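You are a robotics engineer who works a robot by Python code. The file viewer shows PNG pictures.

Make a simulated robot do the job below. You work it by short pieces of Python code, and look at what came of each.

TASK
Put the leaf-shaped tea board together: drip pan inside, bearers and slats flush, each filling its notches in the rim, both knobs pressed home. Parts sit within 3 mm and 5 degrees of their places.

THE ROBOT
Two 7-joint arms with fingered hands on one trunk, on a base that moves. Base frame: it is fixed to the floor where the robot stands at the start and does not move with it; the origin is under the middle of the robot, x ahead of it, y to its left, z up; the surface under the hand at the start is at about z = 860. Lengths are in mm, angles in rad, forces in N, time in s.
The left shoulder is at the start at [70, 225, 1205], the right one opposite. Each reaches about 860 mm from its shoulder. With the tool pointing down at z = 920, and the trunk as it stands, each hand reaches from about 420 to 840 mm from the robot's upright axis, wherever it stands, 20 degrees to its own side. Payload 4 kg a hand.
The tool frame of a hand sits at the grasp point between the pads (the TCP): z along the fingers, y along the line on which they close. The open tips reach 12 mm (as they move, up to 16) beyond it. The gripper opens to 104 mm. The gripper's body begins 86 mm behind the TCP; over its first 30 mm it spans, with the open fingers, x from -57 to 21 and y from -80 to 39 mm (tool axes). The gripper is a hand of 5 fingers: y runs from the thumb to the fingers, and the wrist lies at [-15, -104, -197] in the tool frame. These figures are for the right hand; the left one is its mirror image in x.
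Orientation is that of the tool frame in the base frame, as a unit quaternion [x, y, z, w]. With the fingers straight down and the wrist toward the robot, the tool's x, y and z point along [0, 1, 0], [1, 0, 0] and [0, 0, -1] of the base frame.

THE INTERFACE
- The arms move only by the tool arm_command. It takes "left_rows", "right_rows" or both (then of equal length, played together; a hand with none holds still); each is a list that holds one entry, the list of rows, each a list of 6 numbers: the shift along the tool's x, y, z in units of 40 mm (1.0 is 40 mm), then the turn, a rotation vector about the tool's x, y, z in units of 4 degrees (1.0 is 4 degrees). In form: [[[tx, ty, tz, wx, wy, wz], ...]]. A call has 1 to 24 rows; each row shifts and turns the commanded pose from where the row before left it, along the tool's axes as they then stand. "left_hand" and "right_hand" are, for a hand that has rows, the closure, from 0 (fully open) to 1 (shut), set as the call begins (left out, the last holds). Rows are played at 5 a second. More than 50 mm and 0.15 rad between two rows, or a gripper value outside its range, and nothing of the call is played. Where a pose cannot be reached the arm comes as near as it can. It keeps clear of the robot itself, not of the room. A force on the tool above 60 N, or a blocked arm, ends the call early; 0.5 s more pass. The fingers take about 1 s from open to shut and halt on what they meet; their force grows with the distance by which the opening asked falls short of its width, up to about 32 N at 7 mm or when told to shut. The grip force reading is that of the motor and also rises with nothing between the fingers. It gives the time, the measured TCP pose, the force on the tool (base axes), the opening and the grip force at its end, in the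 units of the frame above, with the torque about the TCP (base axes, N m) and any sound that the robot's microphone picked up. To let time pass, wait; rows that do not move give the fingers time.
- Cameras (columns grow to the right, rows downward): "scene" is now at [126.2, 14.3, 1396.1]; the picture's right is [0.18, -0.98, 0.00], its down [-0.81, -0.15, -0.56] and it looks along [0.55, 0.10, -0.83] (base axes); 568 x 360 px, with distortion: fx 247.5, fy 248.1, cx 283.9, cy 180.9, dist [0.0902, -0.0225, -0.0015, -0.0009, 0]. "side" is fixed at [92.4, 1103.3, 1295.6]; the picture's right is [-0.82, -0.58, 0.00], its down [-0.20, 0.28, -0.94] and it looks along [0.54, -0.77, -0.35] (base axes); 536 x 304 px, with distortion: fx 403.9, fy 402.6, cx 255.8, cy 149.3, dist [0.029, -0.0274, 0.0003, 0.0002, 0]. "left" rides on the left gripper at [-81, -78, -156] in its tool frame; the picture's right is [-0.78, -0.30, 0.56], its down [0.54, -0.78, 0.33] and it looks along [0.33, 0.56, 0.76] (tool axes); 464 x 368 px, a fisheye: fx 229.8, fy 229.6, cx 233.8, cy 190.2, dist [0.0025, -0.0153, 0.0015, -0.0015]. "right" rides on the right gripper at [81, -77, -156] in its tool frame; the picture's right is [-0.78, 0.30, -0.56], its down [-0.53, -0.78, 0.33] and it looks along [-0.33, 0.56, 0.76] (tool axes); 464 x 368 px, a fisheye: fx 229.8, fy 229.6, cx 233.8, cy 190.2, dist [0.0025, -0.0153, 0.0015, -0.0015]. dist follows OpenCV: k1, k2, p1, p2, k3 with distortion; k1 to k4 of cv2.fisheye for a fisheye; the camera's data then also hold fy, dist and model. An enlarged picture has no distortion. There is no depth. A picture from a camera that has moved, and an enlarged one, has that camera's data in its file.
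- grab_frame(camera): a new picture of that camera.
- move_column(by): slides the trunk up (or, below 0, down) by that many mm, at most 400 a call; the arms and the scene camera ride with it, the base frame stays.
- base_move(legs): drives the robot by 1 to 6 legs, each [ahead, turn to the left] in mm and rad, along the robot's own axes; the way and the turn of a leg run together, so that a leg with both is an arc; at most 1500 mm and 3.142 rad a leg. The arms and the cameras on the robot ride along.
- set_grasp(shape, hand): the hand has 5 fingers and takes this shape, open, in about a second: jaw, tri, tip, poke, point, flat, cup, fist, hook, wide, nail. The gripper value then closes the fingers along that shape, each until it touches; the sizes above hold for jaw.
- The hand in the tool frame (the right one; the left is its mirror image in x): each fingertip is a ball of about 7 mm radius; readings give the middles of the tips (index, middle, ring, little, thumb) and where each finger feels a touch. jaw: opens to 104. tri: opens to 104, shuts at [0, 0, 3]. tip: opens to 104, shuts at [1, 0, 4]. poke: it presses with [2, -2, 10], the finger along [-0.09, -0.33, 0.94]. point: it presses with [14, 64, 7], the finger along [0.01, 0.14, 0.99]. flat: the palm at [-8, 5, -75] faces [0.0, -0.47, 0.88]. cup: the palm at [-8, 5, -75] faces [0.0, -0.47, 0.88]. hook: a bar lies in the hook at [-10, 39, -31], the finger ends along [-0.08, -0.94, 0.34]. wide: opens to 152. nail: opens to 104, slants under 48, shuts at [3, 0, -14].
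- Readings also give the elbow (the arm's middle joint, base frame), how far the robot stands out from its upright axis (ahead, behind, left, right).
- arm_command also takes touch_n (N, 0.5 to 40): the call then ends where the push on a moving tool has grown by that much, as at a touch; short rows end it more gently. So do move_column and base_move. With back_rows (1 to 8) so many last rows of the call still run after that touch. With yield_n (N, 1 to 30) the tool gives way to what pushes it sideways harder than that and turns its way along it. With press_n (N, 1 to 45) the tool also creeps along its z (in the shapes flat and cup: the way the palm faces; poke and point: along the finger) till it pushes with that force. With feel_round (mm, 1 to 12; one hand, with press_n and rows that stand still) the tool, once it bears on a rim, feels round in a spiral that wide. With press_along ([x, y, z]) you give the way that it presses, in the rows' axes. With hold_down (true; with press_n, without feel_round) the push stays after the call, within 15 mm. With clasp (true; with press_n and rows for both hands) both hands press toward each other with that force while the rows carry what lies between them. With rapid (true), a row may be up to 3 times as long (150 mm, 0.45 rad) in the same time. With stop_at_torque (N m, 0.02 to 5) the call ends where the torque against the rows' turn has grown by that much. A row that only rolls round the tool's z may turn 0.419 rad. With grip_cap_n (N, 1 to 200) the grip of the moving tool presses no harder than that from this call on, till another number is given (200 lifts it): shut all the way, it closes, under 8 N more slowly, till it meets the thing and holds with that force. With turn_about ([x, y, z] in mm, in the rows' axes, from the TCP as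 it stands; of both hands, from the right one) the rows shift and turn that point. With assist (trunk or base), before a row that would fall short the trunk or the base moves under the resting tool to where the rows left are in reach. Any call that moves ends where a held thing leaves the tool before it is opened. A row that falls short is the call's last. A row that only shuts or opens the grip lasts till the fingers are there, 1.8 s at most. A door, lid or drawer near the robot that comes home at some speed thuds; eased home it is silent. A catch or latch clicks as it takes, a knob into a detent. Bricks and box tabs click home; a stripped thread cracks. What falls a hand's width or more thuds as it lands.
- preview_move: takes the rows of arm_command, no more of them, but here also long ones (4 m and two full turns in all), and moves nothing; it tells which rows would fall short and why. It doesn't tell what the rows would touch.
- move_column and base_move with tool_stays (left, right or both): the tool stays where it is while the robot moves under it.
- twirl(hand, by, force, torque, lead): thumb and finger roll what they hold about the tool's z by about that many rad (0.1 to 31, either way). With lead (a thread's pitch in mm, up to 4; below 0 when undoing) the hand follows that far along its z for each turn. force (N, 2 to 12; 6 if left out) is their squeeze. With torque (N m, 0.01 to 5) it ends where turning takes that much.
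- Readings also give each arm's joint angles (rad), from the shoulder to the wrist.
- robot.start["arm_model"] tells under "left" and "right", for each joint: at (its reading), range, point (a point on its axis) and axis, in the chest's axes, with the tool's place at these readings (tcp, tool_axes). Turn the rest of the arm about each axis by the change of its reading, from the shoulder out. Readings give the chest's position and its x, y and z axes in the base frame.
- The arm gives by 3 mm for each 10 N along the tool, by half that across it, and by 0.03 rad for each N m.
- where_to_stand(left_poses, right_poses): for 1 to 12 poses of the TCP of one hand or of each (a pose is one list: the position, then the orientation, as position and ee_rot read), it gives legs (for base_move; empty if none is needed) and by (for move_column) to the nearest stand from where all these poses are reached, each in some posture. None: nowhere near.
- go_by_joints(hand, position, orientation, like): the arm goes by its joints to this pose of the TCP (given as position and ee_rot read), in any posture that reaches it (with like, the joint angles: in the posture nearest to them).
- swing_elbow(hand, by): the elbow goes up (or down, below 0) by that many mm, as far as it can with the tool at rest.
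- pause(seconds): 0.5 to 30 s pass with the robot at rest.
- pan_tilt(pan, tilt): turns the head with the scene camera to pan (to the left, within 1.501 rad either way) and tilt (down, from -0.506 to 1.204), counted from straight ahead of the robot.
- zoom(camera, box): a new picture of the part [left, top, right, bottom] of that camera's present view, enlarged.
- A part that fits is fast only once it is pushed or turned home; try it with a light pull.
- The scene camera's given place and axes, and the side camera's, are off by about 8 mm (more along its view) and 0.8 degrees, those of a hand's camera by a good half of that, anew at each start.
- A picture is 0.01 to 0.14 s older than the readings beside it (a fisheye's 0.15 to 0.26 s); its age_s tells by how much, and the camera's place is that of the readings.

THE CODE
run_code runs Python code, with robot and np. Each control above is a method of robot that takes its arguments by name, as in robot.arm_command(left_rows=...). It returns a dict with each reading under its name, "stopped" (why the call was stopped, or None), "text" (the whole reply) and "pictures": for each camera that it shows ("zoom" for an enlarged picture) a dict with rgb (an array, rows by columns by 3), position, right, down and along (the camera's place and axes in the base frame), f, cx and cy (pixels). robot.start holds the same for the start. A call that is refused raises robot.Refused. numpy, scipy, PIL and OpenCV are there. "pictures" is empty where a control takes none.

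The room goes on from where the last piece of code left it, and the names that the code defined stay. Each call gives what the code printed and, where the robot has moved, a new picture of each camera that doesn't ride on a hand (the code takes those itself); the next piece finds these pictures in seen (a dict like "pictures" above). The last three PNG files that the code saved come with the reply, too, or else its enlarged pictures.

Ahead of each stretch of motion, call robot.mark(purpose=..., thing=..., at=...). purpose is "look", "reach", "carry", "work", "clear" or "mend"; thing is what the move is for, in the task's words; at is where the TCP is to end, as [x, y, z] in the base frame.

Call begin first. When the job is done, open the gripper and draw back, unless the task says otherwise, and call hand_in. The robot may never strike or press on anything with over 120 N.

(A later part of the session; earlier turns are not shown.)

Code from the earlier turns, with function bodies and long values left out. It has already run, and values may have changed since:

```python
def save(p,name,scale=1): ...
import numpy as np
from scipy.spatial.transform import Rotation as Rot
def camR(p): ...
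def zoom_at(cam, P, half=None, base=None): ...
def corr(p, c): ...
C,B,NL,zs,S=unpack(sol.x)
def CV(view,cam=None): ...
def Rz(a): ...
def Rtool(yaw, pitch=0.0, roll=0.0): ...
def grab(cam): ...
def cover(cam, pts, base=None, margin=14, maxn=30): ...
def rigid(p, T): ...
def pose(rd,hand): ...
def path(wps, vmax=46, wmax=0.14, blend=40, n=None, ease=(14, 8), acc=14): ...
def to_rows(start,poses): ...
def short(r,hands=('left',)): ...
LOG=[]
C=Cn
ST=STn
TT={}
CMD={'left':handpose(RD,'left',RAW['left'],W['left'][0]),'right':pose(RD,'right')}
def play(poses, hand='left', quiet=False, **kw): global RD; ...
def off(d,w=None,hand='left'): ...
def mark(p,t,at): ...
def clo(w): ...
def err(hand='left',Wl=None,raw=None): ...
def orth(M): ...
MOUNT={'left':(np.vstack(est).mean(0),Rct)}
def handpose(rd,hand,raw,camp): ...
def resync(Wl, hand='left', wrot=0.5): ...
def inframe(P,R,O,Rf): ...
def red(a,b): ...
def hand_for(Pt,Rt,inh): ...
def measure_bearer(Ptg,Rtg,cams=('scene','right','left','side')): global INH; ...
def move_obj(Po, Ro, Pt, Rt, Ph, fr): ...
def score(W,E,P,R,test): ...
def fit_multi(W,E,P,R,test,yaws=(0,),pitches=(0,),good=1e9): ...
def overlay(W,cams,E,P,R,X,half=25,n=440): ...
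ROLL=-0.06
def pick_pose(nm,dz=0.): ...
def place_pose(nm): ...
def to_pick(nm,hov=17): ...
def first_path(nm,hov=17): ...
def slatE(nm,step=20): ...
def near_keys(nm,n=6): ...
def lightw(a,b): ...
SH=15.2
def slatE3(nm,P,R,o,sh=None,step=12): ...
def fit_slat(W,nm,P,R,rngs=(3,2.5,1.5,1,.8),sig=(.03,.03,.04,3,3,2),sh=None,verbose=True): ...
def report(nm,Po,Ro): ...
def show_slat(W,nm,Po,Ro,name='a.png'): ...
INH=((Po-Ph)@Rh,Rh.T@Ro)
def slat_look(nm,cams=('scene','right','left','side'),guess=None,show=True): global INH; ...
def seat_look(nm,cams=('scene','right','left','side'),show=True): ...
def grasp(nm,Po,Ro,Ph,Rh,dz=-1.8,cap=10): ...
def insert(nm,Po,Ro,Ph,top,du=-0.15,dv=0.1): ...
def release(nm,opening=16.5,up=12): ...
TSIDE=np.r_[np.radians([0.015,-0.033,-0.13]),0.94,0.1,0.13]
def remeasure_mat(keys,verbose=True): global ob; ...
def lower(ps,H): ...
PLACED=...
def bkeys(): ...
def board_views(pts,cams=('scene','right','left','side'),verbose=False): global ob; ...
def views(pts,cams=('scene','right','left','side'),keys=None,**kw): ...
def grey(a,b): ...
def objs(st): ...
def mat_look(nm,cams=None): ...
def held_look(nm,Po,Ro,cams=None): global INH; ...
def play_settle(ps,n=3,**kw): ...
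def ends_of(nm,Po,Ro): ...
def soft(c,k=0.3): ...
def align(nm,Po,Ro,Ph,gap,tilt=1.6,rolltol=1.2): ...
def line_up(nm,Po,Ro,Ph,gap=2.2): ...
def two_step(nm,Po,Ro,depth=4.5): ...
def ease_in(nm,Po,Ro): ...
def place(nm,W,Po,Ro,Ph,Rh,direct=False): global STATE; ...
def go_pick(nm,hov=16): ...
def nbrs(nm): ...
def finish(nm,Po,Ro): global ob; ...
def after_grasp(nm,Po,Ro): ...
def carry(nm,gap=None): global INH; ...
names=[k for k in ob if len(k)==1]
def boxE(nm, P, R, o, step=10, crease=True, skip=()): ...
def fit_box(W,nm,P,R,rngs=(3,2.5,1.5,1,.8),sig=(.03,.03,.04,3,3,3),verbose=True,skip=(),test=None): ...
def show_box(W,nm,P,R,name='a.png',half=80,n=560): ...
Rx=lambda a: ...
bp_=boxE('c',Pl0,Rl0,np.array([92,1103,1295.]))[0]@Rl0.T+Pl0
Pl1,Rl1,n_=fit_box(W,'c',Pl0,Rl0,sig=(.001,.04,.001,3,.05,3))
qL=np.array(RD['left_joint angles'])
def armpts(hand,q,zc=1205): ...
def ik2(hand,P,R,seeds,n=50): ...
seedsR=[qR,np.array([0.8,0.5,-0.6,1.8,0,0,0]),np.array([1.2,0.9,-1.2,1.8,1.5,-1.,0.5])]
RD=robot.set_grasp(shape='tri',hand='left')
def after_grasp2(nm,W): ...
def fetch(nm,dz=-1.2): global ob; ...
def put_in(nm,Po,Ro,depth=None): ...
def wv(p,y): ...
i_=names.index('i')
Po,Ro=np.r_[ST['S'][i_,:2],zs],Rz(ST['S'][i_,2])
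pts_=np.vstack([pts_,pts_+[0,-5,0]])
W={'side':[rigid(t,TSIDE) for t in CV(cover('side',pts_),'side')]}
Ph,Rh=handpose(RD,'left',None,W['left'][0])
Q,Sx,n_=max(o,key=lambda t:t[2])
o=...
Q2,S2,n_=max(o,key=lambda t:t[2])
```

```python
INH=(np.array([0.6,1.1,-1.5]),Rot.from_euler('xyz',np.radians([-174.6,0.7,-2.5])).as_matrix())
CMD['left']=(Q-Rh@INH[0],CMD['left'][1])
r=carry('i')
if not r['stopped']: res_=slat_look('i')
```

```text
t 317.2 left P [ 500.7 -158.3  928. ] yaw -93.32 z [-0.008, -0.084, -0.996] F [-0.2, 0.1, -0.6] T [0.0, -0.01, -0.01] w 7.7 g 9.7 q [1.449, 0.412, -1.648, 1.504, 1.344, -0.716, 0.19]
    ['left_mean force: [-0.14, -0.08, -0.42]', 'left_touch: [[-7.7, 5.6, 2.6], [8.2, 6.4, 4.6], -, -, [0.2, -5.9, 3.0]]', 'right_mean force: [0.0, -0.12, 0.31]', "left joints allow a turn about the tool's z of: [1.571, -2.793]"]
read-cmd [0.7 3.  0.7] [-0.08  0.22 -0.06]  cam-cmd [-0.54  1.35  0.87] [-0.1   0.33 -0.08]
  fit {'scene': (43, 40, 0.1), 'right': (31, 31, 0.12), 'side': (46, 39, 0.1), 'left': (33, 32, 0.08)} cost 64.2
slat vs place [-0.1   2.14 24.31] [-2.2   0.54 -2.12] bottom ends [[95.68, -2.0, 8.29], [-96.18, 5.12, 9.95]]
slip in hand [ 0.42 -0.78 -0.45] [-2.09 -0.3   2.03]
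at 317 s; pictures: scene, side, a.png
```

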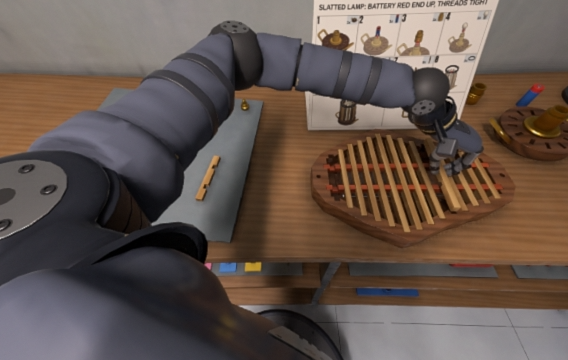

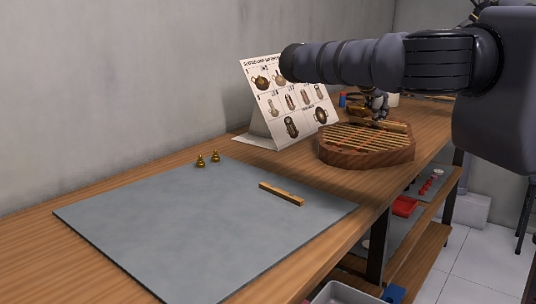

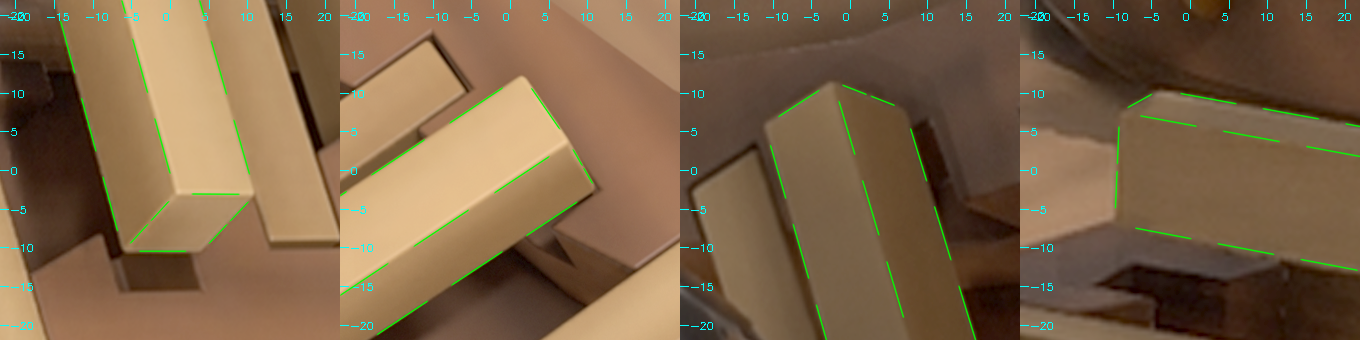

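```python
W,Po,Ro,Ph,Rh=res_
r=play_settle(align('i',Po,Ro,Ph,2.4,tilt=2.6,rolltol=0.8),n=5,quiet=True); res_=slat_look('i')
e=ends_of('i',*res_[1:3])
if abs(e[0,1]-e[1,1])<1.7 and e[:,2].min()>0.9: okp=place('i',*res_); print(okp,list(PLACED))
```

```text
read-cmd [1.65 2.85 2.69] [-0.13  0.18  0.1 ]  cam-cmd [0.43 1.29 1.21] [-0.18  0.21  0.14]
  fit {'scene': (44, 42, 0.1), 'right': (32, 31, 0.08), 'side': (46, 33, 0.19), 'left': (34, 32, 0.08)} cost 80.1
slat vs place [ 0.92  0.19 20.63] [-0.72  1.42  0.17] bottom ends [[96.51, 0.27, 3.07], [-95.43, -0.27, 7.81]]
slip in hand [-0.05 -0.01 -0.1 ] [0.15 0.01 0.04]
steps [[-0.94, -0.02, 0.0], [-0.94, -0.02, -2.07], [-0.94, -0.02, -4.87], [-0.34, 0.14, -5.07], [-0.34, 0.14, -6.27], [-0.34, 0.14, -8.44]]
t 320.7 left P [ 502.2 -160.3  920.5] yaw -90.88 z [-0.022, -0.06, -0.998] F [0.2, -0.9, 1.1] T [0.04, 0.0, 0.0] w 8.5 g 9.8 q [1.438, 0.393, -1.653, 1.48, 1.325, -0.731, 0.239]
STOPPED: stopped in row 7 (left hand): the force on the tool changed by as much as was asked; the commanded pose now lies on the row's line, as far along as the tool got
    ['left_touch: [[-8.7, 6.4, 2.8], [8.9, 6.6, 2.4], -, -, [0.5, -6.2, 3.6]]', "left joints allow a turn about the tool's z of: [1.396, -2.618]", "stopped in row 7 (left hand): the force on the tool changed by as much as was asked; the commanded pose now lies on the row's line, as far along as the tool got"]
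read-cmd [1.65 2.85 2.69] [-0.13  0.18  0.1 ]  cam-cmd [-0.12  1.46  1.38] [-0.19  0.17  0.06]
  fit {'scene': (43, 41, 0.14), 'right': (32, 28, 0.09), 'side': (46, 39, 0.14), 'left': (34, 34, 0.06)} cost 75.2
slat vs place [ 0.86  0.65 15.97] [-1.3  -0.09  1.43] bottom ends [[96.86, 2.7, 0.9], [-95.08, -2.09, 0.65]]
slip in hand [-0.02 -0.15 -0.58] [-0.58  1.54 -1.14]
CHECK entry
False ['j', 'k', 'l', 'm', 'n', 'a', 'b', 'd', 'e', 'f', 'g', 'h']
at 321 s; pictures: scene, side, a.png
```

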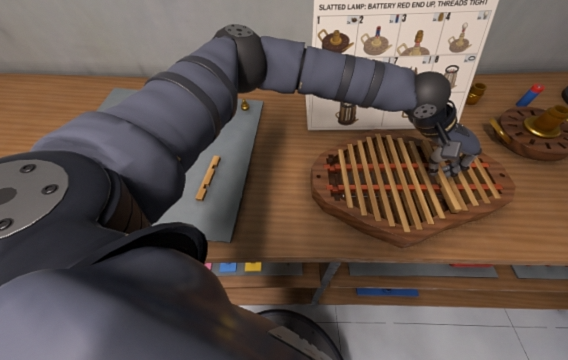

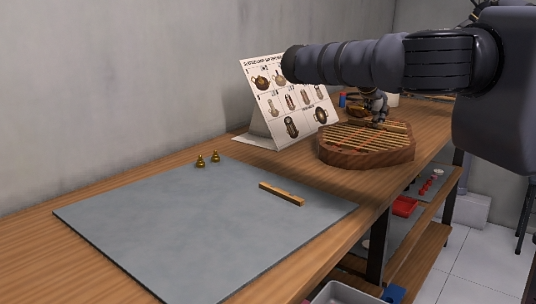

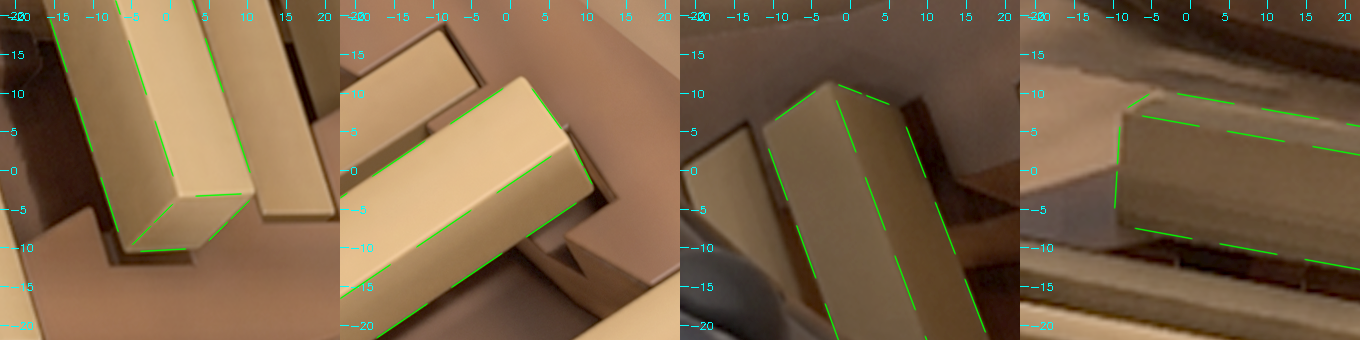

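```python
W,Po,Ro,Ph,Rh=res_; Ptg,Rtg=place_pose('i')
mark('mend','slat',Ph+[0,0,1])
ps=[off(Rtg@[-0.5,-0.1,0.7],wv(0.4,-0.1)),off(Rtg@[-0.9,-0.2,1.1],wv(0.8,-0.4))]+[off(Rtg@[-0.9,-0.2,1.1],wv(0.8,y)) for y in (-0.8,-1.1,-1.35,-1.55)]
r=play(ps+[ps[-1]]*4,touch_n=4,quiet=True)
if r['stopped']: short(r)
res_=slat_look('i')
```

```text
read-cmd [2.26 2.83 2.09] [-0.05  0.25  0.02]  cam-cmd [0.35 1.12 1.14] [-0.15  0.27  0.07]
  fit {'scene': (42, 17, 0.38), 'right': (30, 28, 0.07), 'side': (46, 39, 0.06), 'left': (34, 34, 0.13)} cost 104.2
slat vs place [ 0.76  0.06 16.32] [-2.06  0.42 -1.49] bottom ends [[96.61, -2.99, 0.47], [-95.32, 2.02, 1.79]]
slip in hand [ 0.31 -0.02  0.48] [-0.77  0.34  1.43]
at 323 s; pictures: scene, side, a.png
```

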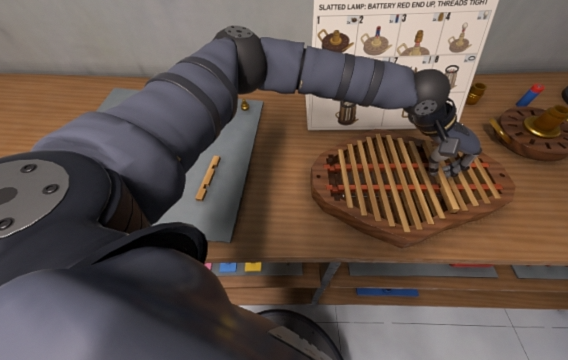

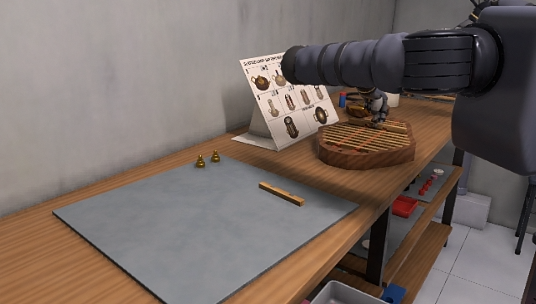

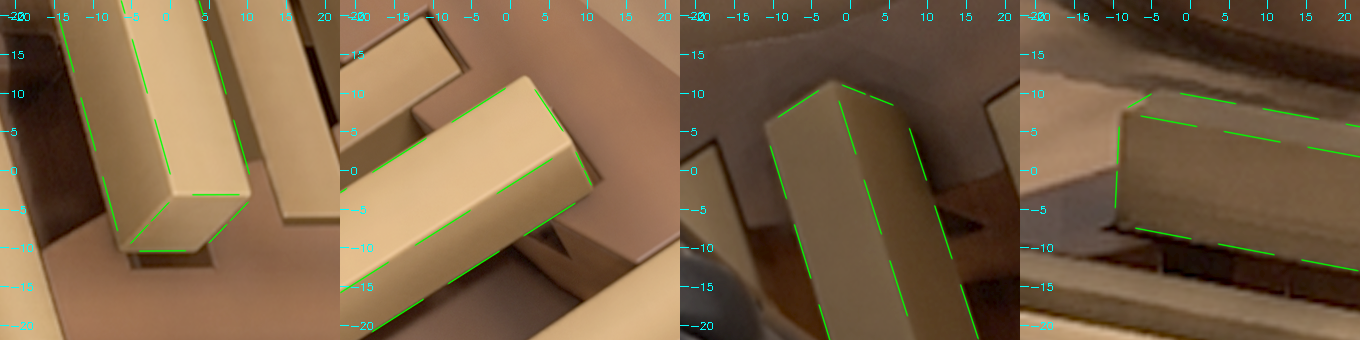

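```python
W,Po,Ro,Ph,Rh=res_
Rt=Rtg@Rot.from_rotvec(np.radians([-0.6,1.5,-0.1])).as_matrix(); Pt=Ptg+Rtg@[-0.6,0,1.6+96*np.radians(1.5)]+SH*Rt[:,2]
r=play_settle(move_obj(Po,Ro,Pt,Rt,Ph,[(.3,.7),(.7,1),1]),n=5,quiet=True); res_=slat_look('i')
```

```text
read-cmd [3.75 3.6  1.08] [-0.24  0.24  0.11]  cam-cmd [0.39 1.76 0.42] [-0.37  0.24 -0.05]
  fit {'scene': (41, 39, 0.09), 'right': (32, 28, 0.1), 'side': (46, 38, 0.16), 'left': (34, 33, 0.08)} cost 72.5
slat vs place [-0.12  0.64 18.64] [ 0.1   2.49 -0.26] bottom ends [[95.13, 0.24, -0.72], [-96.69, 1.09, 7.63]]
slip in hand [ 0.04  0.17 -0.05] [ 0.91 -1.01 -0.05]
at 325 s; pictures: scene, side, a.png
```

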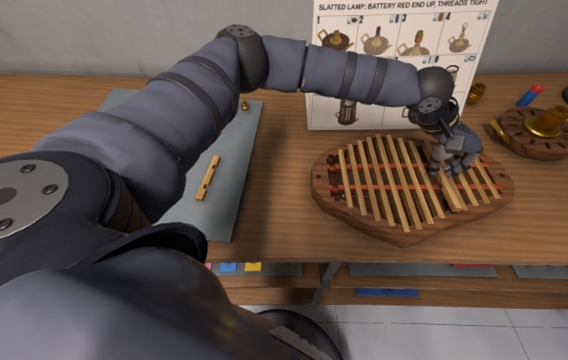

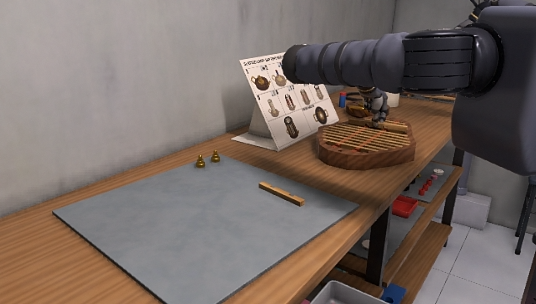

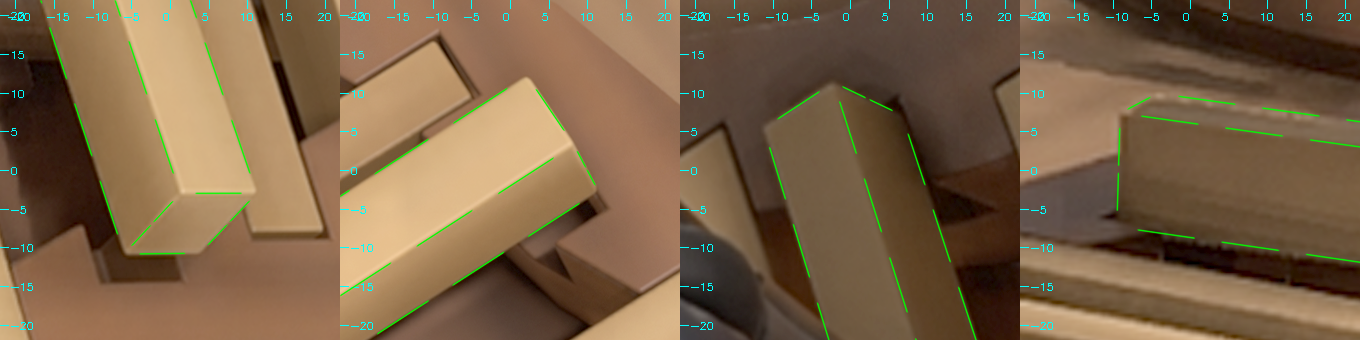

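```python
W,Po,Ro,Ph,Rh=res_
mark('carry','slat',Ph-[0,0,6])
ps=[off(Rtg@[0,0,-1.5]),off(Rtg@[0.3,-0.2,-3.2]),off(Rtg@[0.7,-0.45,-4.6]),off(Rtg@[0.7,-0.45,-5.3],wv(-0.4,0)),off(Rtg@[0.6,-0.45,-5.8],wv(-0.9,0)),off(Rtg@[0.5,-0.45,-6.1],wv(-1.5,0)),off(Rtg@[0.4,-0.45,-6.3],wv(-2.0,0))]
r=play(ps+[ps[-1]]*3,touch_n=4,quiet=True)
if r['stopped']: short(r)
res_=slat_look('i'); e=ends_of('i',*res_[1:3])
if e[:,2].max()<-0.8: okp=finish('i',*res_[1:3]); print(okp,list(PLACED))
```

```text
read-cmd [1.86 3.06 1.78] [-0.23  0.29 -0.09]  cam-cmd [-0.03  1.32  1.09] [-0.29  0.35 -0.05]
  fit {'scene': (42, 41, 0.06), 'right': (30, 29, 0.12), 'side': (34, 24, 0.13), 'left': (33, 31, 0.08)} cost 61.7
slat vs place [-0.2  -0.29 13.12] [0.23 0.78 0.09] bottom ends [[95.59, -0.07, -3.38], [-96.4, -0.38, -0.78]]
slip in hand [ 0.01  0.02 -0.05] [ 0.04 -0.17 -0.34]
at 327 s; pictures: scene, side, a.png
```

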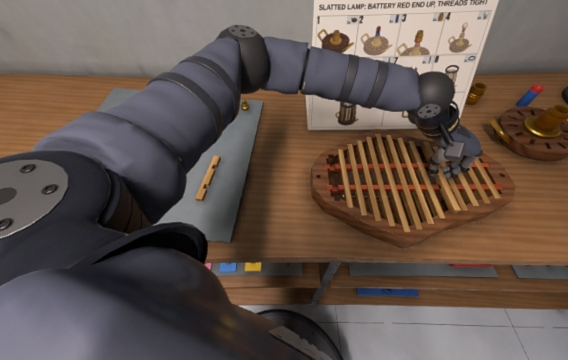

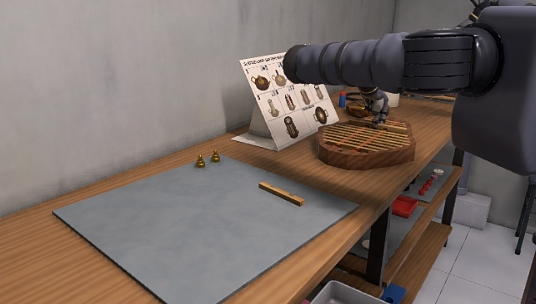

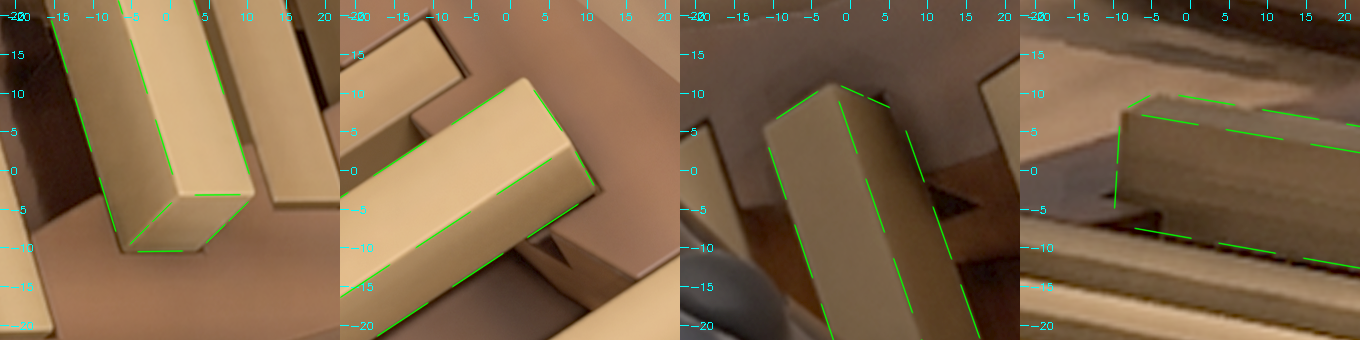

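```python
r=play([off([0,0,-0.6],wv(-0.2,0)),off([0,0,-1.1],wv(-0.45,0))],touch_n=4,quiet=True)
if r['stopped']: short(r)
okp=finish('i',*res_[1:3]); print(okp,list(PLACED))
```

```text
read-cmd [2.26 3.96 0.78] [-0.34  0.28 -0.09]  cam-cmd [-0.15  2.07  0.56] [-0.33  0.29 -0.02]
seat i [103, 38, 45, 103] [-0.15 -0.4   0.08] [-0.11  0.02 -0.05] top ends [[95.85, -0.49, 0.06], [-96.15, -0.31, 0.11]]
True ['j', 'k', 'l', 'm', 'n', 'a', 'b', 'd', 'e', 'f', 'g', 'h', 'i']
at 329 s; pictures: scene, side, b.png
```

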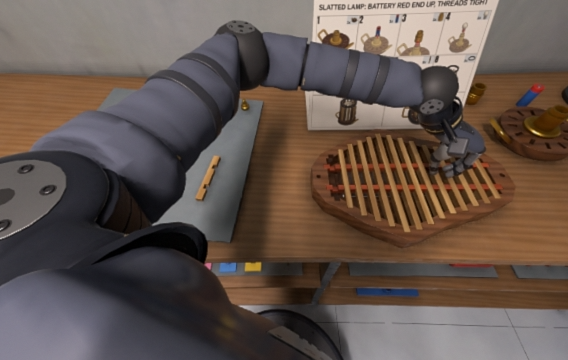

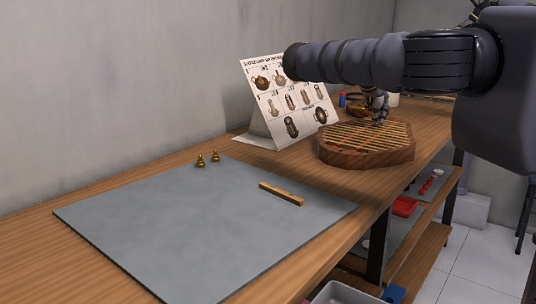

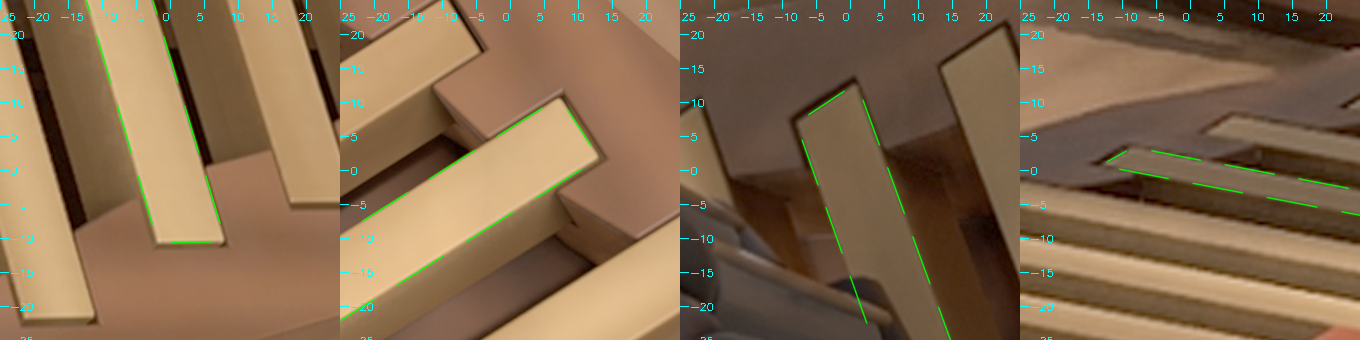

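```python
SH0=SH; zmat=zs-16.0
def lying_fit(W,P,R,**kw):
    global SH
    SH=15.7
    try: return fit_box(W,'c',P,R,**kw)
    finally: SH=SH0
Ws={'side':[rigid(t,TSIDE) for t in CV(cover('side',bp_),'side')]}
Pl2=Pl1.copy(); Pl2[2]=zmat+6.0
Pl2,Rl2,n_=lying_fit(Ws,Pl2,Rl1,sig=(.001,.04,.001,3,.05,3)); print(inframe(Pl2,Rl2,Pl1,Rl1))
cC=Pl2-Rl2[:,2]*7.9; aC=np.arctan2(Rl2[1,0],Rl2[0,0]); uC=Rl2[:,0]
Pg=cC+8*uC; Pg[2]=zmat+12.3; Rg=Rtool(aC-np.pi/2,0,-0.02)
P,R=CMD['left']; Pb=Pg+[0,0,15]
mark('mend','slat',Pg)
ps=path([(P,R),(np.r_[P[:2],max(P[2]+6,940)],R),(np.r_[Pb[:2],935],Rg),(Pb,Rg)],blend=[15,28],ease=(16,7),vmax=49,acc=15)
r=play_settle(ps,n=4,left_hand=clo(23),quiet=True); short(r)
Wl=CV(cover('left',bp_),'left'); Ph,Rh=handpose(RD,'left',None,Wl[0]); err('left',Wl)
o=[lying_fit({'left':Wl},Pl2+[du,dv,0],Rl2,rngs=(4,3,2,1.2,.8),sig=(.004,.004,.004,3,3,3),verbose=False) for du in (-2,0,2) for dv in (-2,0,2)]
Q2,S2,n_=max(o,key=lambda t:t[2]); print(n_,Q2-Pl2,'hand vs grip point',(Ph-(Q2-Pl2)-Pg)@Rz(aC))
save(zoom_at('side',Pg+[0,0,10],half=45),'a.png',2)
```

```text
fit {'side': (30, 30, 0.03)} cost 2.0
(array([ 0.36,  0.33, -0.84]), array([-0.04,  0.4 ,  0.07]))
t 333.2 left P [540.6 379.4 895. ] yaw -101.82 z [-0.008, -0.021, -1.0] F [0.3, 0.0, 0.5] T [-0.02, -0.02, 0.01] w 19.4 g 0.2 q [1.408, 1.913, -1.848, 2.037, 2.14, -0.89, -1.363]
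    ['left_mean force: [-0.23, -0.15, -0.14]', 'right_mean force: [-0.37, -0.15, 0.05]', "left joints allow a turn about the tool's z of: [2.618, -0.698]"]
read-cmd [ 1.24  5.17 -1.1 ] [-0.1   0.24 -0.28]  cam-cmd [ 1.62  4.76 -0.65] [-0.22  0.12 -0.12]
21 [-1.77  3.08  2.62] hand vs grip point [ 2.99  2.32 11.73]
at 333 s; pictures: scene, side, a.png
```

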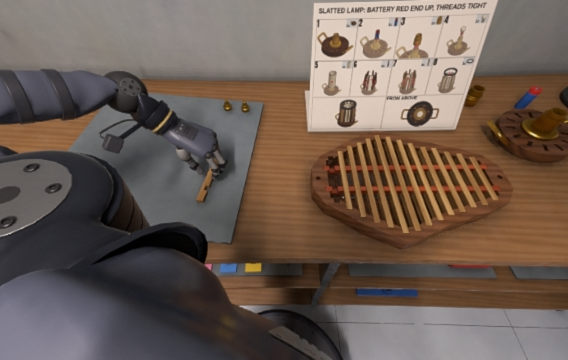

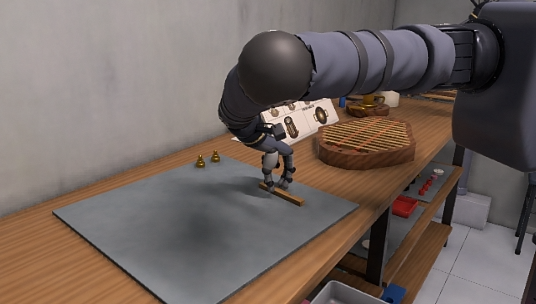

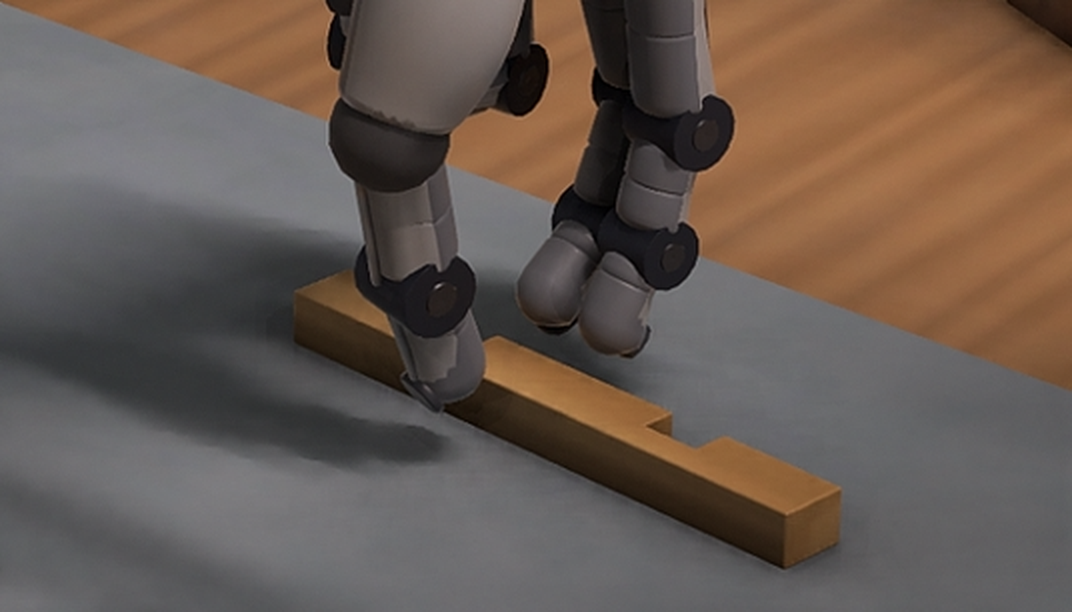

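```python
o=[lying_fit({'left':Wl},Pl2+[du,dv,0.3],Rl2,rngs=(3,2,1.2,.8),sig=(.004,.004,.004,3,.2,3),verbose=False) for du in (-1,1) for dv in (0,2)]
Q2,S2,n_=max(o,key=lambda t:t[2]); e=(Ph-(Q2-Pl2)-Pg)@Rz(aC); print(n_,Q2-Pl2,e)
d=Rz(aC)@[-e[0],-e[1]*0.9,0]; H=e[2]
ps=[off(d*min(1,z/5)-[0,0,z]) for z in (2.5,6,9.5,H-2,H-1,H-0.2,H+0.5,H+1.2,H+1.9)]
r=play(ps,touch_n=2.5); print(RD['left_fingertips'])
save(zoom_at('side',Pg+[0,0,5],half=35),'a.png',2); save(zoom_at('scene',Pg+[0,0,5],half=30),'b.png',1.5)
```

```text
20 [-0.55  1.82  0.64] [ 1.54  3.31 13.71]
t 335.3 left P [539.3 375.4 881.9] yaw -101.70 z [-0.008, -0.019, -1.0] F [0.1, -0.4, 0.0] T [-0.01, 0.01, -0.03] w 19.8 g 0.1 q [1.396, 1.892, -1.88, 2.033, 2.138, -0.846, -1.375]
STOPPED: stopped in row 8 (left hand): the force on the tool changed by as much as was asked; the commanded pose now lies on the row's line, as far along as the tool got
    ['left_touch: [-, -, -, -, [-3.0, -22.7, 12.1]]', "left joints allow a turn about the tool's z of: [2.618, -0.524]", "stopped in row 8 (left hand): the force on the tool changed by as much as was asked; the commanded pose now lies on the row's line, as far along as the tool got"]
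[[-8.6, 18.6, 3.9], [7.1, 18.5, 4.7], [24.3, -6.9, -55.9], [35.7, -9.3, -61.5], [0.1, -19.7, 3.6]]
at 335 s; pictures: scene, side, a.png, b.png
```

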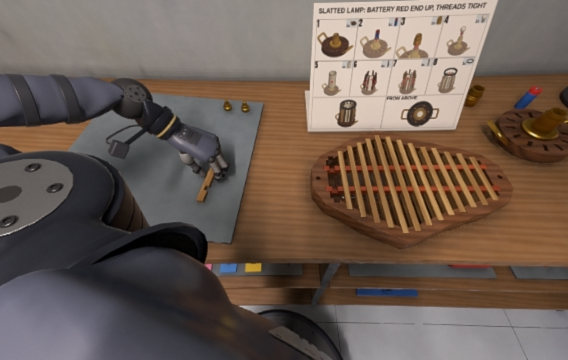

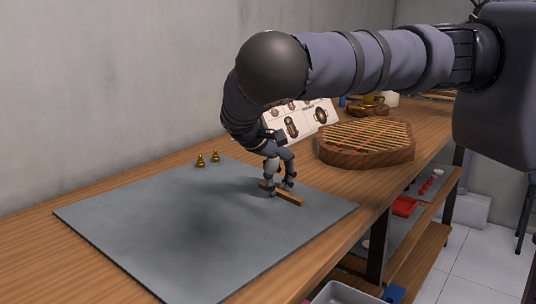

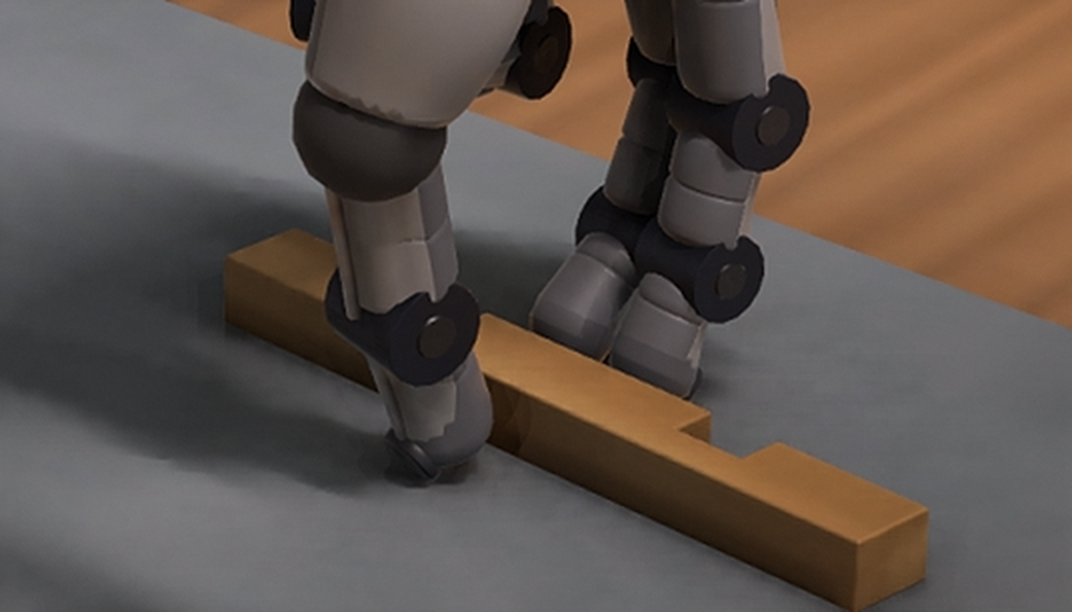

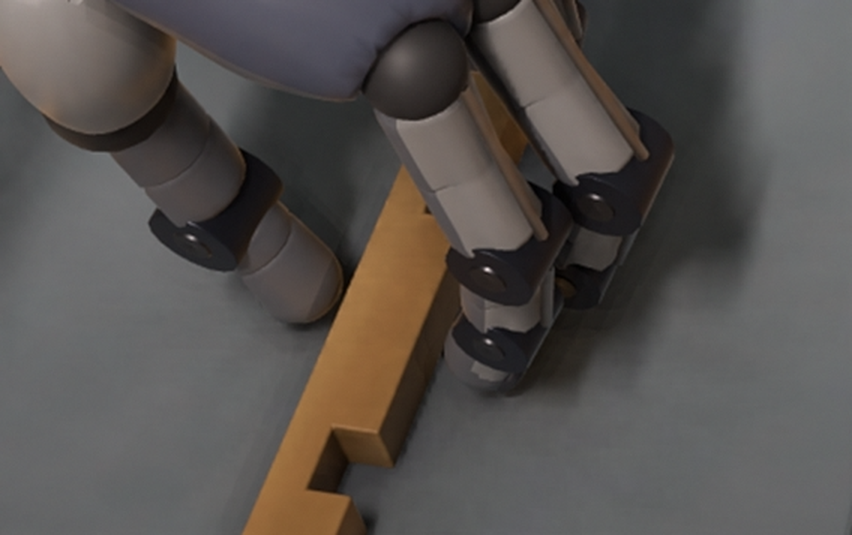

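```python
r=play([off([0,0,-0.3])]*3,left_hand=1.0,grip_cap_n=10); print(RD['left_fingertips'])
tc=[l for l in RD['text'].split('\n') if l.startswith('left_touch')]
if tc and tc[0].count('[')>=4:
    r=play([off([0,0,z]) for z in (1,2.5,4.5,6,6,6,6)]); print(RD['left_fingertips'])
Wl=CV(cover('left',np.vstack([bp_,bp_+[0,0,6]])),'left'); Ph,Rh=handpose(RD,'left',None,Wl[0]); err('left',Wl)
Ws=[rigid(t,TSIDE) for t in CV(cover('side',np.vstack([bp_,bp_+[0,0,6]])),'side')]
save(zoom_at('side',Pg+[0,0,5],half=40),'a.png',2)
```

```text
t 336.6 left P [539.3 375.4 881.7] yaw -101.70 z [-0.008, -0.021, -1.0] F [-0.4, -0.7, 0.4] T [0.03, 0.01, 0.03] w 10.0 g 9.3 q [1.398, 1.892, -1.881, 2.032, 2.14, -0.846, -1.377]
    ['left_mean force: [0.15, 0.29, 0.28]', 'left_touch: [[-7.9, 6.2, 4.0], [7.9, 8.4, 3.7], -, -, [0.0, -8.9, 3.8]]', 'right_mean force: [0.15, -0.03, -0.29]', "left joints allow a turn about the tool's z of: [2.618, -0.524]"]
[[-9.1, 12.0, 5.8], [8.2, 13.0, 4.1], [25.1, -7.7, -61.5], [36.2, -9.1, -66.7], [0.2, -14.5, 2.8]]
t 338.1 left P [537.3 374.5 888.1] yaw -101.70 z [-0.008, -0.021, -1.0] F [-0.4, 0.3, 0.1] T [0.0, 0.01, -0.04] w 10.0 g 9.9 q [1.398, 1.902, -1.864, 2.046, 2.135, -0.859, -1.363]
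    ['left_mean force: [-0.02, -0.22, -0.37]', 'left_touch: [[-8.7, 6.9, 4.3], [8.0, 8.3, 4.3], -, -, [0.3, -9.1, 3.5]]', 'right_mean force: [-0.17, 0.11, -0.06]', "left joints allow a turn about the tool's z of: [2.618, -0.524]"]
[[-9.1, 12.0, 5.8], [8.2, 13.0, 4.1], [24.9, -5.2, -65.4], [36.6, -5.6, -70.0], [0.2, -14.5, 2.8]]
read-cmd [-0.76  4.27 -0.6 ] [-0.21  0.25 -0.28]  cam-cmd [ 0.01  5.88 -1.06] [-0.21  0.13 -0.06]
at 338 s; pictures: scene, side, a.png
```

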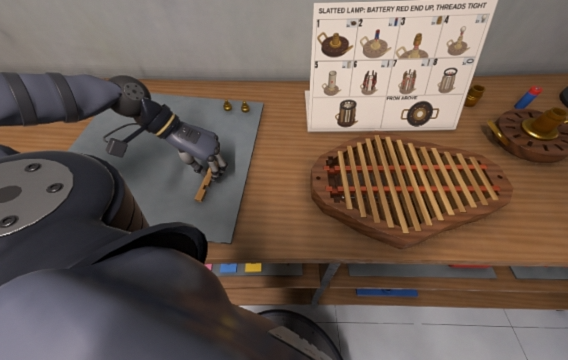

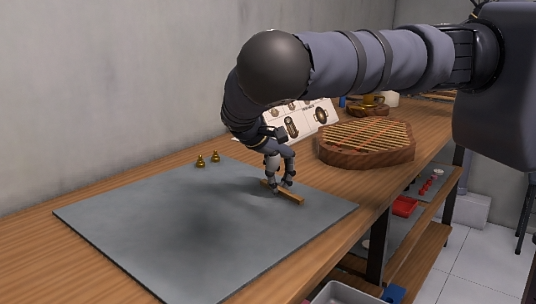

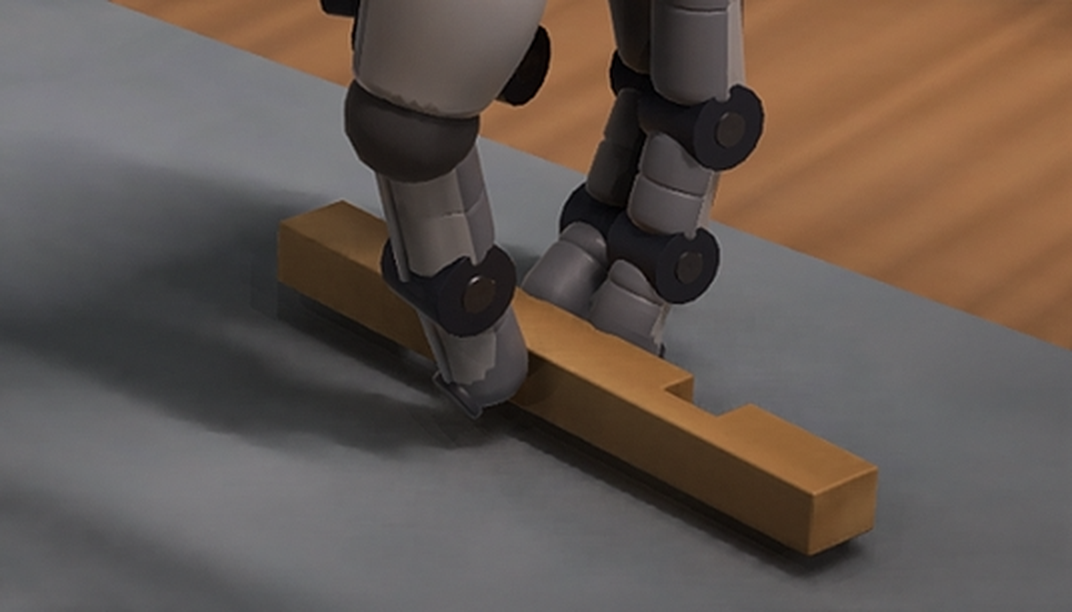

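```python
o=[lying_fit({'left':Wl},Pl2+[du,dv,6.5],Rl2@Rot.from_rotvec([0,np.radians(yw),0]).as_matrix(),rngs=(4,3,2,1.2,.8),sig=(.03,.03,.03,3,.5,3),verbose=False) for du in (-2,0) for dv in (0,2) for yw in (-2,0,2)]
Q2,S2,n_=max(o,key=lambda t:t[2]); print(n_,(Q2-Ph)@Rh,np.degrees(Rot.from_matrix(Rh.T@S2@Rx(-np.pi/2)).as_rotvec()))
o=[lying_fit({'side':Ws},Pl2+[0,0,6.5],Rl2@Rot.from_rotvec([0,np.radians(yw),0]).as_matrix(),rngs=(4,3,2,1.2,.8),sig=(.03,.03,.03,3,.5,3),verbose=False) for yw in (-2,0,2)]
Q3,S3,n_=max(o,key=lambda t:t[2]); print(n_,Q3-Q2,np.degrees(Rot.from_matrix(Rh.T@S3@Rx(-np.pi/2)).as_rotvec()))
INL=((Q2-Ph)@Rh,Rh.T@S2); PhL_true=Ph+(Q3-Q2)
# right mount
raw=grab('right'); Pr,Rr=pose(RD,'right'); print((raw['position']-Pr)@Rr,camR(raw)@Rr)
rawl=grab('left'); Pl_,Rl_=pose(RD,'left'); print((rawl['position']-Pl_)@Rl_,camR(rawl)@Rl_)
cr=corr(raw,C['right']); print((cr['position']-Pr)@Rr, TT)
for X in ([500,175,955],[500,160,960],[510,150,965]):
  for yw,al in ((30,65),(30,55),(20,60),(40,65)):
    RL=Rtool(np.radians(yw),0,np.radians(al)); RR=RL@Rx(-np.pi/2); PL=np.array(X,float); PR=PL-54*RL[:,0]
    a=ik2('left',PL,RL,[qL]); b=ik2('right',PR,RR,seedsR)
    print(X,yw,al,None if a is None else (a[0].round(2),a[2].min().round(2)),None if b is None else (b[0].round(2),b[2].min().round(2),b[3].round(0)))
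```

```text
23 [-7.65 -8.86  7.66] [1.16 1.19 1.93]
33 [  9.22 -18.19  -7.86] [1.18 2.17 0.93]
[  80.2   -77.6  -155.51] [[-0.78  0.3  -0.56]
 [-0.54 -0.78  0.33]
 [-0.33  0.56  0.76]]
[ -80.22  -78.27 -154.9 ] [[-0.78 -0.3   0.56]
 [ 0.53 -0.78  0.33]
 [ 0.34  0.55  0.76]]
[  76.2   -74.4  -159.09] {}
[500, 175, 955] 30 65 (array([ 1.34,  1.3 , -1.54,  1.98,  1.92, -1.3 ,  1.76]), np.float64(0.53)) (array([ 1.06,  0.2 , -1.41,  1.83,  0.6 , -0.75,  0.56]), np.float64(0.6), array([ 176., -204., 1048.]))
[500, 175, 955] 30 55 (array([ 1.42,  1.28, -1.57,  2.08,  1.76, -1.35,  1.93]), np.float64(0.43)) (array([ 0.92,  0.25, -1.37,  1.86,  0.41, -0.58,  0.58]), np.float64(0.65), array([ 145., -201., 1012.]))
[500, 175, 955] 20 60 (array([ 1.4 ,  1.23, -1.57,  1.97,  1.86, -1.39,  1.68]), np.float64(0.54)) (array([ 0.95,  0.21, -1.41,  1.94,  0.23, -0.86,  0.83]), np.float64(0.58), array([ 157., -195., 1017.]))
[500, 175, 955] 40 65 (array([ 1.33,  1.37, -1.54,  2.06,  1.89, -1.21,  1.93]), np.float64(0.45)) (array([ 1.11,  0.18, -1.42,  1.72,  0.94, -0.62,  0.2 ]), np.float64(0.59), array([ 184., -205., 1061.]))
[500, 160, 960] 30 65 (array([ 1.36,  1.26, -1.54,  1.97,  1.93, -1.31,  1.8 ]), np.float64(0.54)) (array([ 1.07,  0.23, -1.4 ,  1.84,  0.64, -0.74,  0.53]), np.float64(0.63), array([ 170., -213., 1053.]))
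[500, 160, 960] 30 55 (array([ 1.44,  1.24, -1.57,  2.06,  1.76, -1.35,  1.96]), np.float64(0.45)) (array([ 0.94,  0.28, -1.36,  1.87,  0.46, -0.57,  0.55]), np.float64(0.65), array([ 139., -211., 1018.]))
[500, 160, 960] 20 60 (array([ 1.42,  1.19, -1.57,  1.95,  1.87, -1.39,  1.71]), np.float64(0.56)) (array([ 0.96,  0.24, -1.39,  1.95,  0.27, -0.84,  0.81]), np.float64(0.57), array([ 151., -205., 1022.]))
[500, 160, 960] 40 65 (array([ 1.35,  1.33, -1.54,  2.05,  1.89, -1.21,  1.97]), np.float64(0.47)) (array([ 1.12,  0.22, -1.4 ,  1.72,  1.  , -0.62,  0.15]), np.float64(0.62), array([ 178., -213., 1064.]))
[510, 150, 965] 30 65 (array([ 1.38,  1.22, -1.54,  1.92,  1.94, -1.32,  1.79]), np.float64(0.59)) (array([ 1.1 ,  0.23, -1.39,  1.8 ,  0.7 , -0.71,  0.49]), np.float64(0.63), array([ 172., -216., 1060.]))
[510, 150, 965] 30 55 (array([ 1.46,  1.2 , -1.58,  2.01,  1.78, -1.37,  1.95]), np.float64(0.5)) (array([ 0.97,  0.28, -1.35,  1.83,  0.52, -0.54,  0.52]), np.float64(0.68), array([ 143., -215., 1026.]))
[510, 150, 965] 20 60 (array([ 1.44,  1.15, -1.57,  1.9 ,  1.88, -1.41,  1.7 ]), np.float64(0.6)) (array([ 0.99,  0.25, -1.38,  1.92,  0.31, -0.82,  0.79]), np.float64(0.59), array([ 154., -209., 1029.]))
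[510, 150, 965] 40 65 (array([ 1.37,  1.29, -1.54,  2.  ,  1.9 , -1.23,  1.96]), np.float64(0.51)) (array([ 1.13,  0.21, -1.39,  1.68,  1.07, -0.61,  0.09]), np.float64(0.62), array([ 180., -215., 1070.]))
at 338 s; pictures: none, as the robot has not moved
```

```python
def orthm(M):
    u,s,vt=np.linalg.svd(M); return u@vt
MOUNT['right']=(np.array([76.6,-74.6,-159.1]),orthm(camR(cr)@Rr))
def play2(pl,pr,quiet=False,**kw):
    global RD
    n=max(len(pl),len(pr)); pl=list(pl)+[pl[-1]]*(n-len(pl)); pr=list(pr)+[pr[-1]]*(n-len(pr)); out=None
    while pl:
        k=len(pl) if len(pl)<=24 else min(24,(len(pl)+1)//2)
        r0={h_:pose(RD,h_) for h_ in ('left','right')}; c0=dict(CMD)
        out=robot.arm_command(left_rows=[to_rows(CMD['left'],pl[:k])],right_rows=[to_rows(CMD['right'],pr[:k])],**kw); RD=out; LOG.append(out)
        if out['stopped']:
            for h_ in ('left','right'):
                r1=pose(RD,h_); CMD[h_]=(c0[h_][0]+r1[0]-r0[h_][0],r1[1]@r0[h_][1].T@c0[h_][1])
            break
        CMD['left']=pl[k-1]; CMD['right']=pr[k-1]; pl=pl[k:]; pr=pr[k:]
    if not quiet: short(out,('left','right'))
    return out
INL=(np.array([-7.8,-8.9,7.0]),INL[1])
CMD['left']=(pose(RD,'left')[0]-[1.5,1.0,0],CMD['left'][1])
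print(CMD['right'][0],pose(RD,'right')[0],np.degrees(Rot.from_matrix(CMD['right'][1]@pose(RD,'right')[1].T).as_rotvec()))
PLh=np.array([503,165,962.]); RLh=Rtool(np.radians(28),0,np.radians(62))
def right_on_slat(Ps,Rs,back,u=-46,depth=1.4):
    R=np.stack([Rs[:,0],-Rs[:,1],-Rs[:,2]],1)@Rx(ROLL); return Ps+u*Rs[:,0]+(back-depth)*Rs[:,2],R
Ps_,Rs_=PLh+RLh@INL[0],RLh@INL[1]
PRh,RRh=right_on_slat(Ps_,Rs_,30); print(PRh,RRh.round(2),(RLh.T@RRh).round(2))
P,R=CMD['left']
pl=path([(P,R),(P+[0,-5,45],R),(PLh,RLh)],blend=[38],ease=(9,8),vmax=46,wmax=0.14,acc=12)
P,R=CMD['right']
pr=path([(P,R),(right_on_slat(Ps_,Rs_,90)[0],RRh),(PRh,RRh)],blend=[50],ease=(9,6),vmax=46,n=len(pl))
print(len(pl),len(pr))
pv=robot.preview_move(left_rows=[to_rows(CMD['left'],pl)],right_rows=[to_rows(CMD['right'],pr)]); print(pv['text'][-700:])
```

```text
[ 378.7 -355.2 1122.3] [ 378.3 -354.2 1123.2] [ 0.03 -0.1  -0.03]
[505.88 106.73 993.02] [[-0.44  0.77  0.46]
 [ 0.9   0.39  0.21]
 [-0.02  0.5  -0.86]] [[ 1.   -0.02 -0.03]
 [ 0.03 -0.04  1.  ]
 [-0.02 -1.   -0.04]]
22 22
every row is in reach
left fingertips at the last pose, as now bent (base frame): [[511.0, 160.0, 950.0], [504.0, 175.0, 949.0], [543.0, 215.0, 997.0], [541.0, 228.0, 1000.0], [497.0, 163.0, 974.0]]
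right fingertips at the last pose, as now bent (base frame): [[548.0, 136.0, 1020.0], [556.0, 122.0, 1020.0], [562.0, 106.0, 1024.0], [558.0, 87.0, 1039.0], [460.0, 85.0, 962.0]]
at 338 s; pictures: scene, side
```

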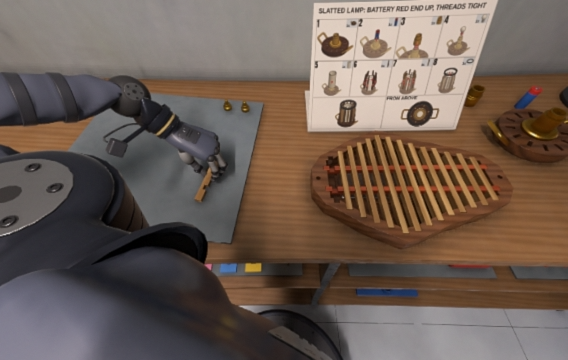

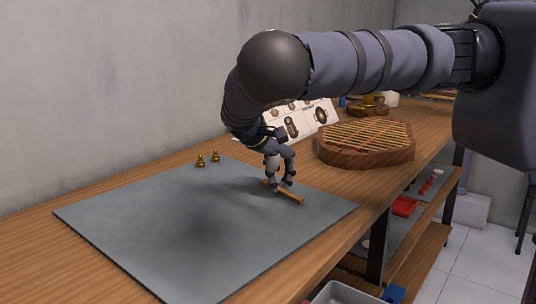

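```python
camL=np.array([P_+R_@MOUNT['left'][0] for P_,R_ in pl]); camRr=np.array([P_+R_@MOUNT['right'][0] for P_,R_ in pr])
print(camL[8:].round(0).tolist()); print(camRr[::3].round(0).tolist())
dS=np.hypot(np.maximum(706-camL[:,0],0),np.maximum(camL[:,1]-125,0)).min(); print('camera to sheet',dS)
if dS>55:
    mark('mend','slat',PRh)
    RD=robot.set_grasp(shape='tri',hand='right'); LOG.append(RD); short(RD,('right',))
    if not RD['stopped']:
        r=play2(pl+[pl[-1]]*2,pr+[pr[-1]]*2,right_hand=clo(21))
        save(grab('left'),'a.png',2); save(grab('right'),'b.png',2); save(zoom_at('scene',Ps_,half=55),'c.png',2)
```

```text
[[490.0, 295.0, 1139.0], [501.0, 271.0, 1142.0], [513.0, 249.0, 1144.0], [526.0, 229.0, 1144.0], [539.0, 210.0, 1143.0], [554.0, 194.0, 1141.0], [568.0, 179.0, 1138.0], [582.0, 167.0, 1134.0], [596.0, 156.0, 1128.0], [610.0, 148.0, 1122.0], [622.0, 141.0, 1116.0], [630.0, 138.0, 1111.0], [634.0, 136.0, 1107.0], [636.0, 136.0, 1106.0]]
[[353.0, -365.0, 1311.0], [348.0, -287.0, 1297.0], [339.0, -192.0, 1274.0], [329.0, -105.0, 1246.0], [321.0, -25.0, 1212.0], [316.0, 47.0, 1176.0], [325.0, 102.0, 1125.0], [341.0, 114.0, 1091.0]]
camera to sheet 70.81307843939209
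t 339.0 right P [ 378.2 -354.1 1123.2] yaw -46.59 z [0.213, 0.614, -0.761] F [-0.8, -0.1, 0.4] T [0.03, 0.0, -0.01] w 101.8 g 0.0 q [1.3, 0.88, -0.813, 1.408, -1.632, 1.517, -2.231]
    ['left_touch: [[-8.1, 7.9, 3.8], [8.2, 7.9, 3.4], -, -, [-0.5, -8.8, 3.6]]']
t 344.0 left P [506.8 167.7 962.4] yaw 27.28 z [-0.782, -0.419, -0.462] F [0.0, -0.1, -0.1] T [0.0, 0.01, 0.02] w 10.1 g 10.5 q [1.328, 1.264, -1.477, 1.967, 1.887, -1.36, 1.775]
t 344.0 right P [504.4 108.1 993. ] yaw 26.87 z [0.459, 0.206, -0.864] F [-0.5, 0.1, 0.7] T [0.02, 0.02, -0.02] w 20.9 g 0.1 q [0.976, 0.276, -1.302, 2.005, -2.672, 0.834, -2.536]
    ['left_mean force: [-0.03, -0.55, -0.48]', 'left_touch: [[-8.6, 6.7, 4.2], [8.3, 6.9, 3.8], -, -, [0.0, -8.8, 2.9]]', 'right_mean force: [-0.03, -0.17, -0.07]', "left joints allow a turn about the tool's z of: [1.571, -1.92]", "right joints allow a turn about the tool's z of: [0.175, -1.571]"]
at 344 s; pictures: scene, side, a.png, b.png, c.png
```

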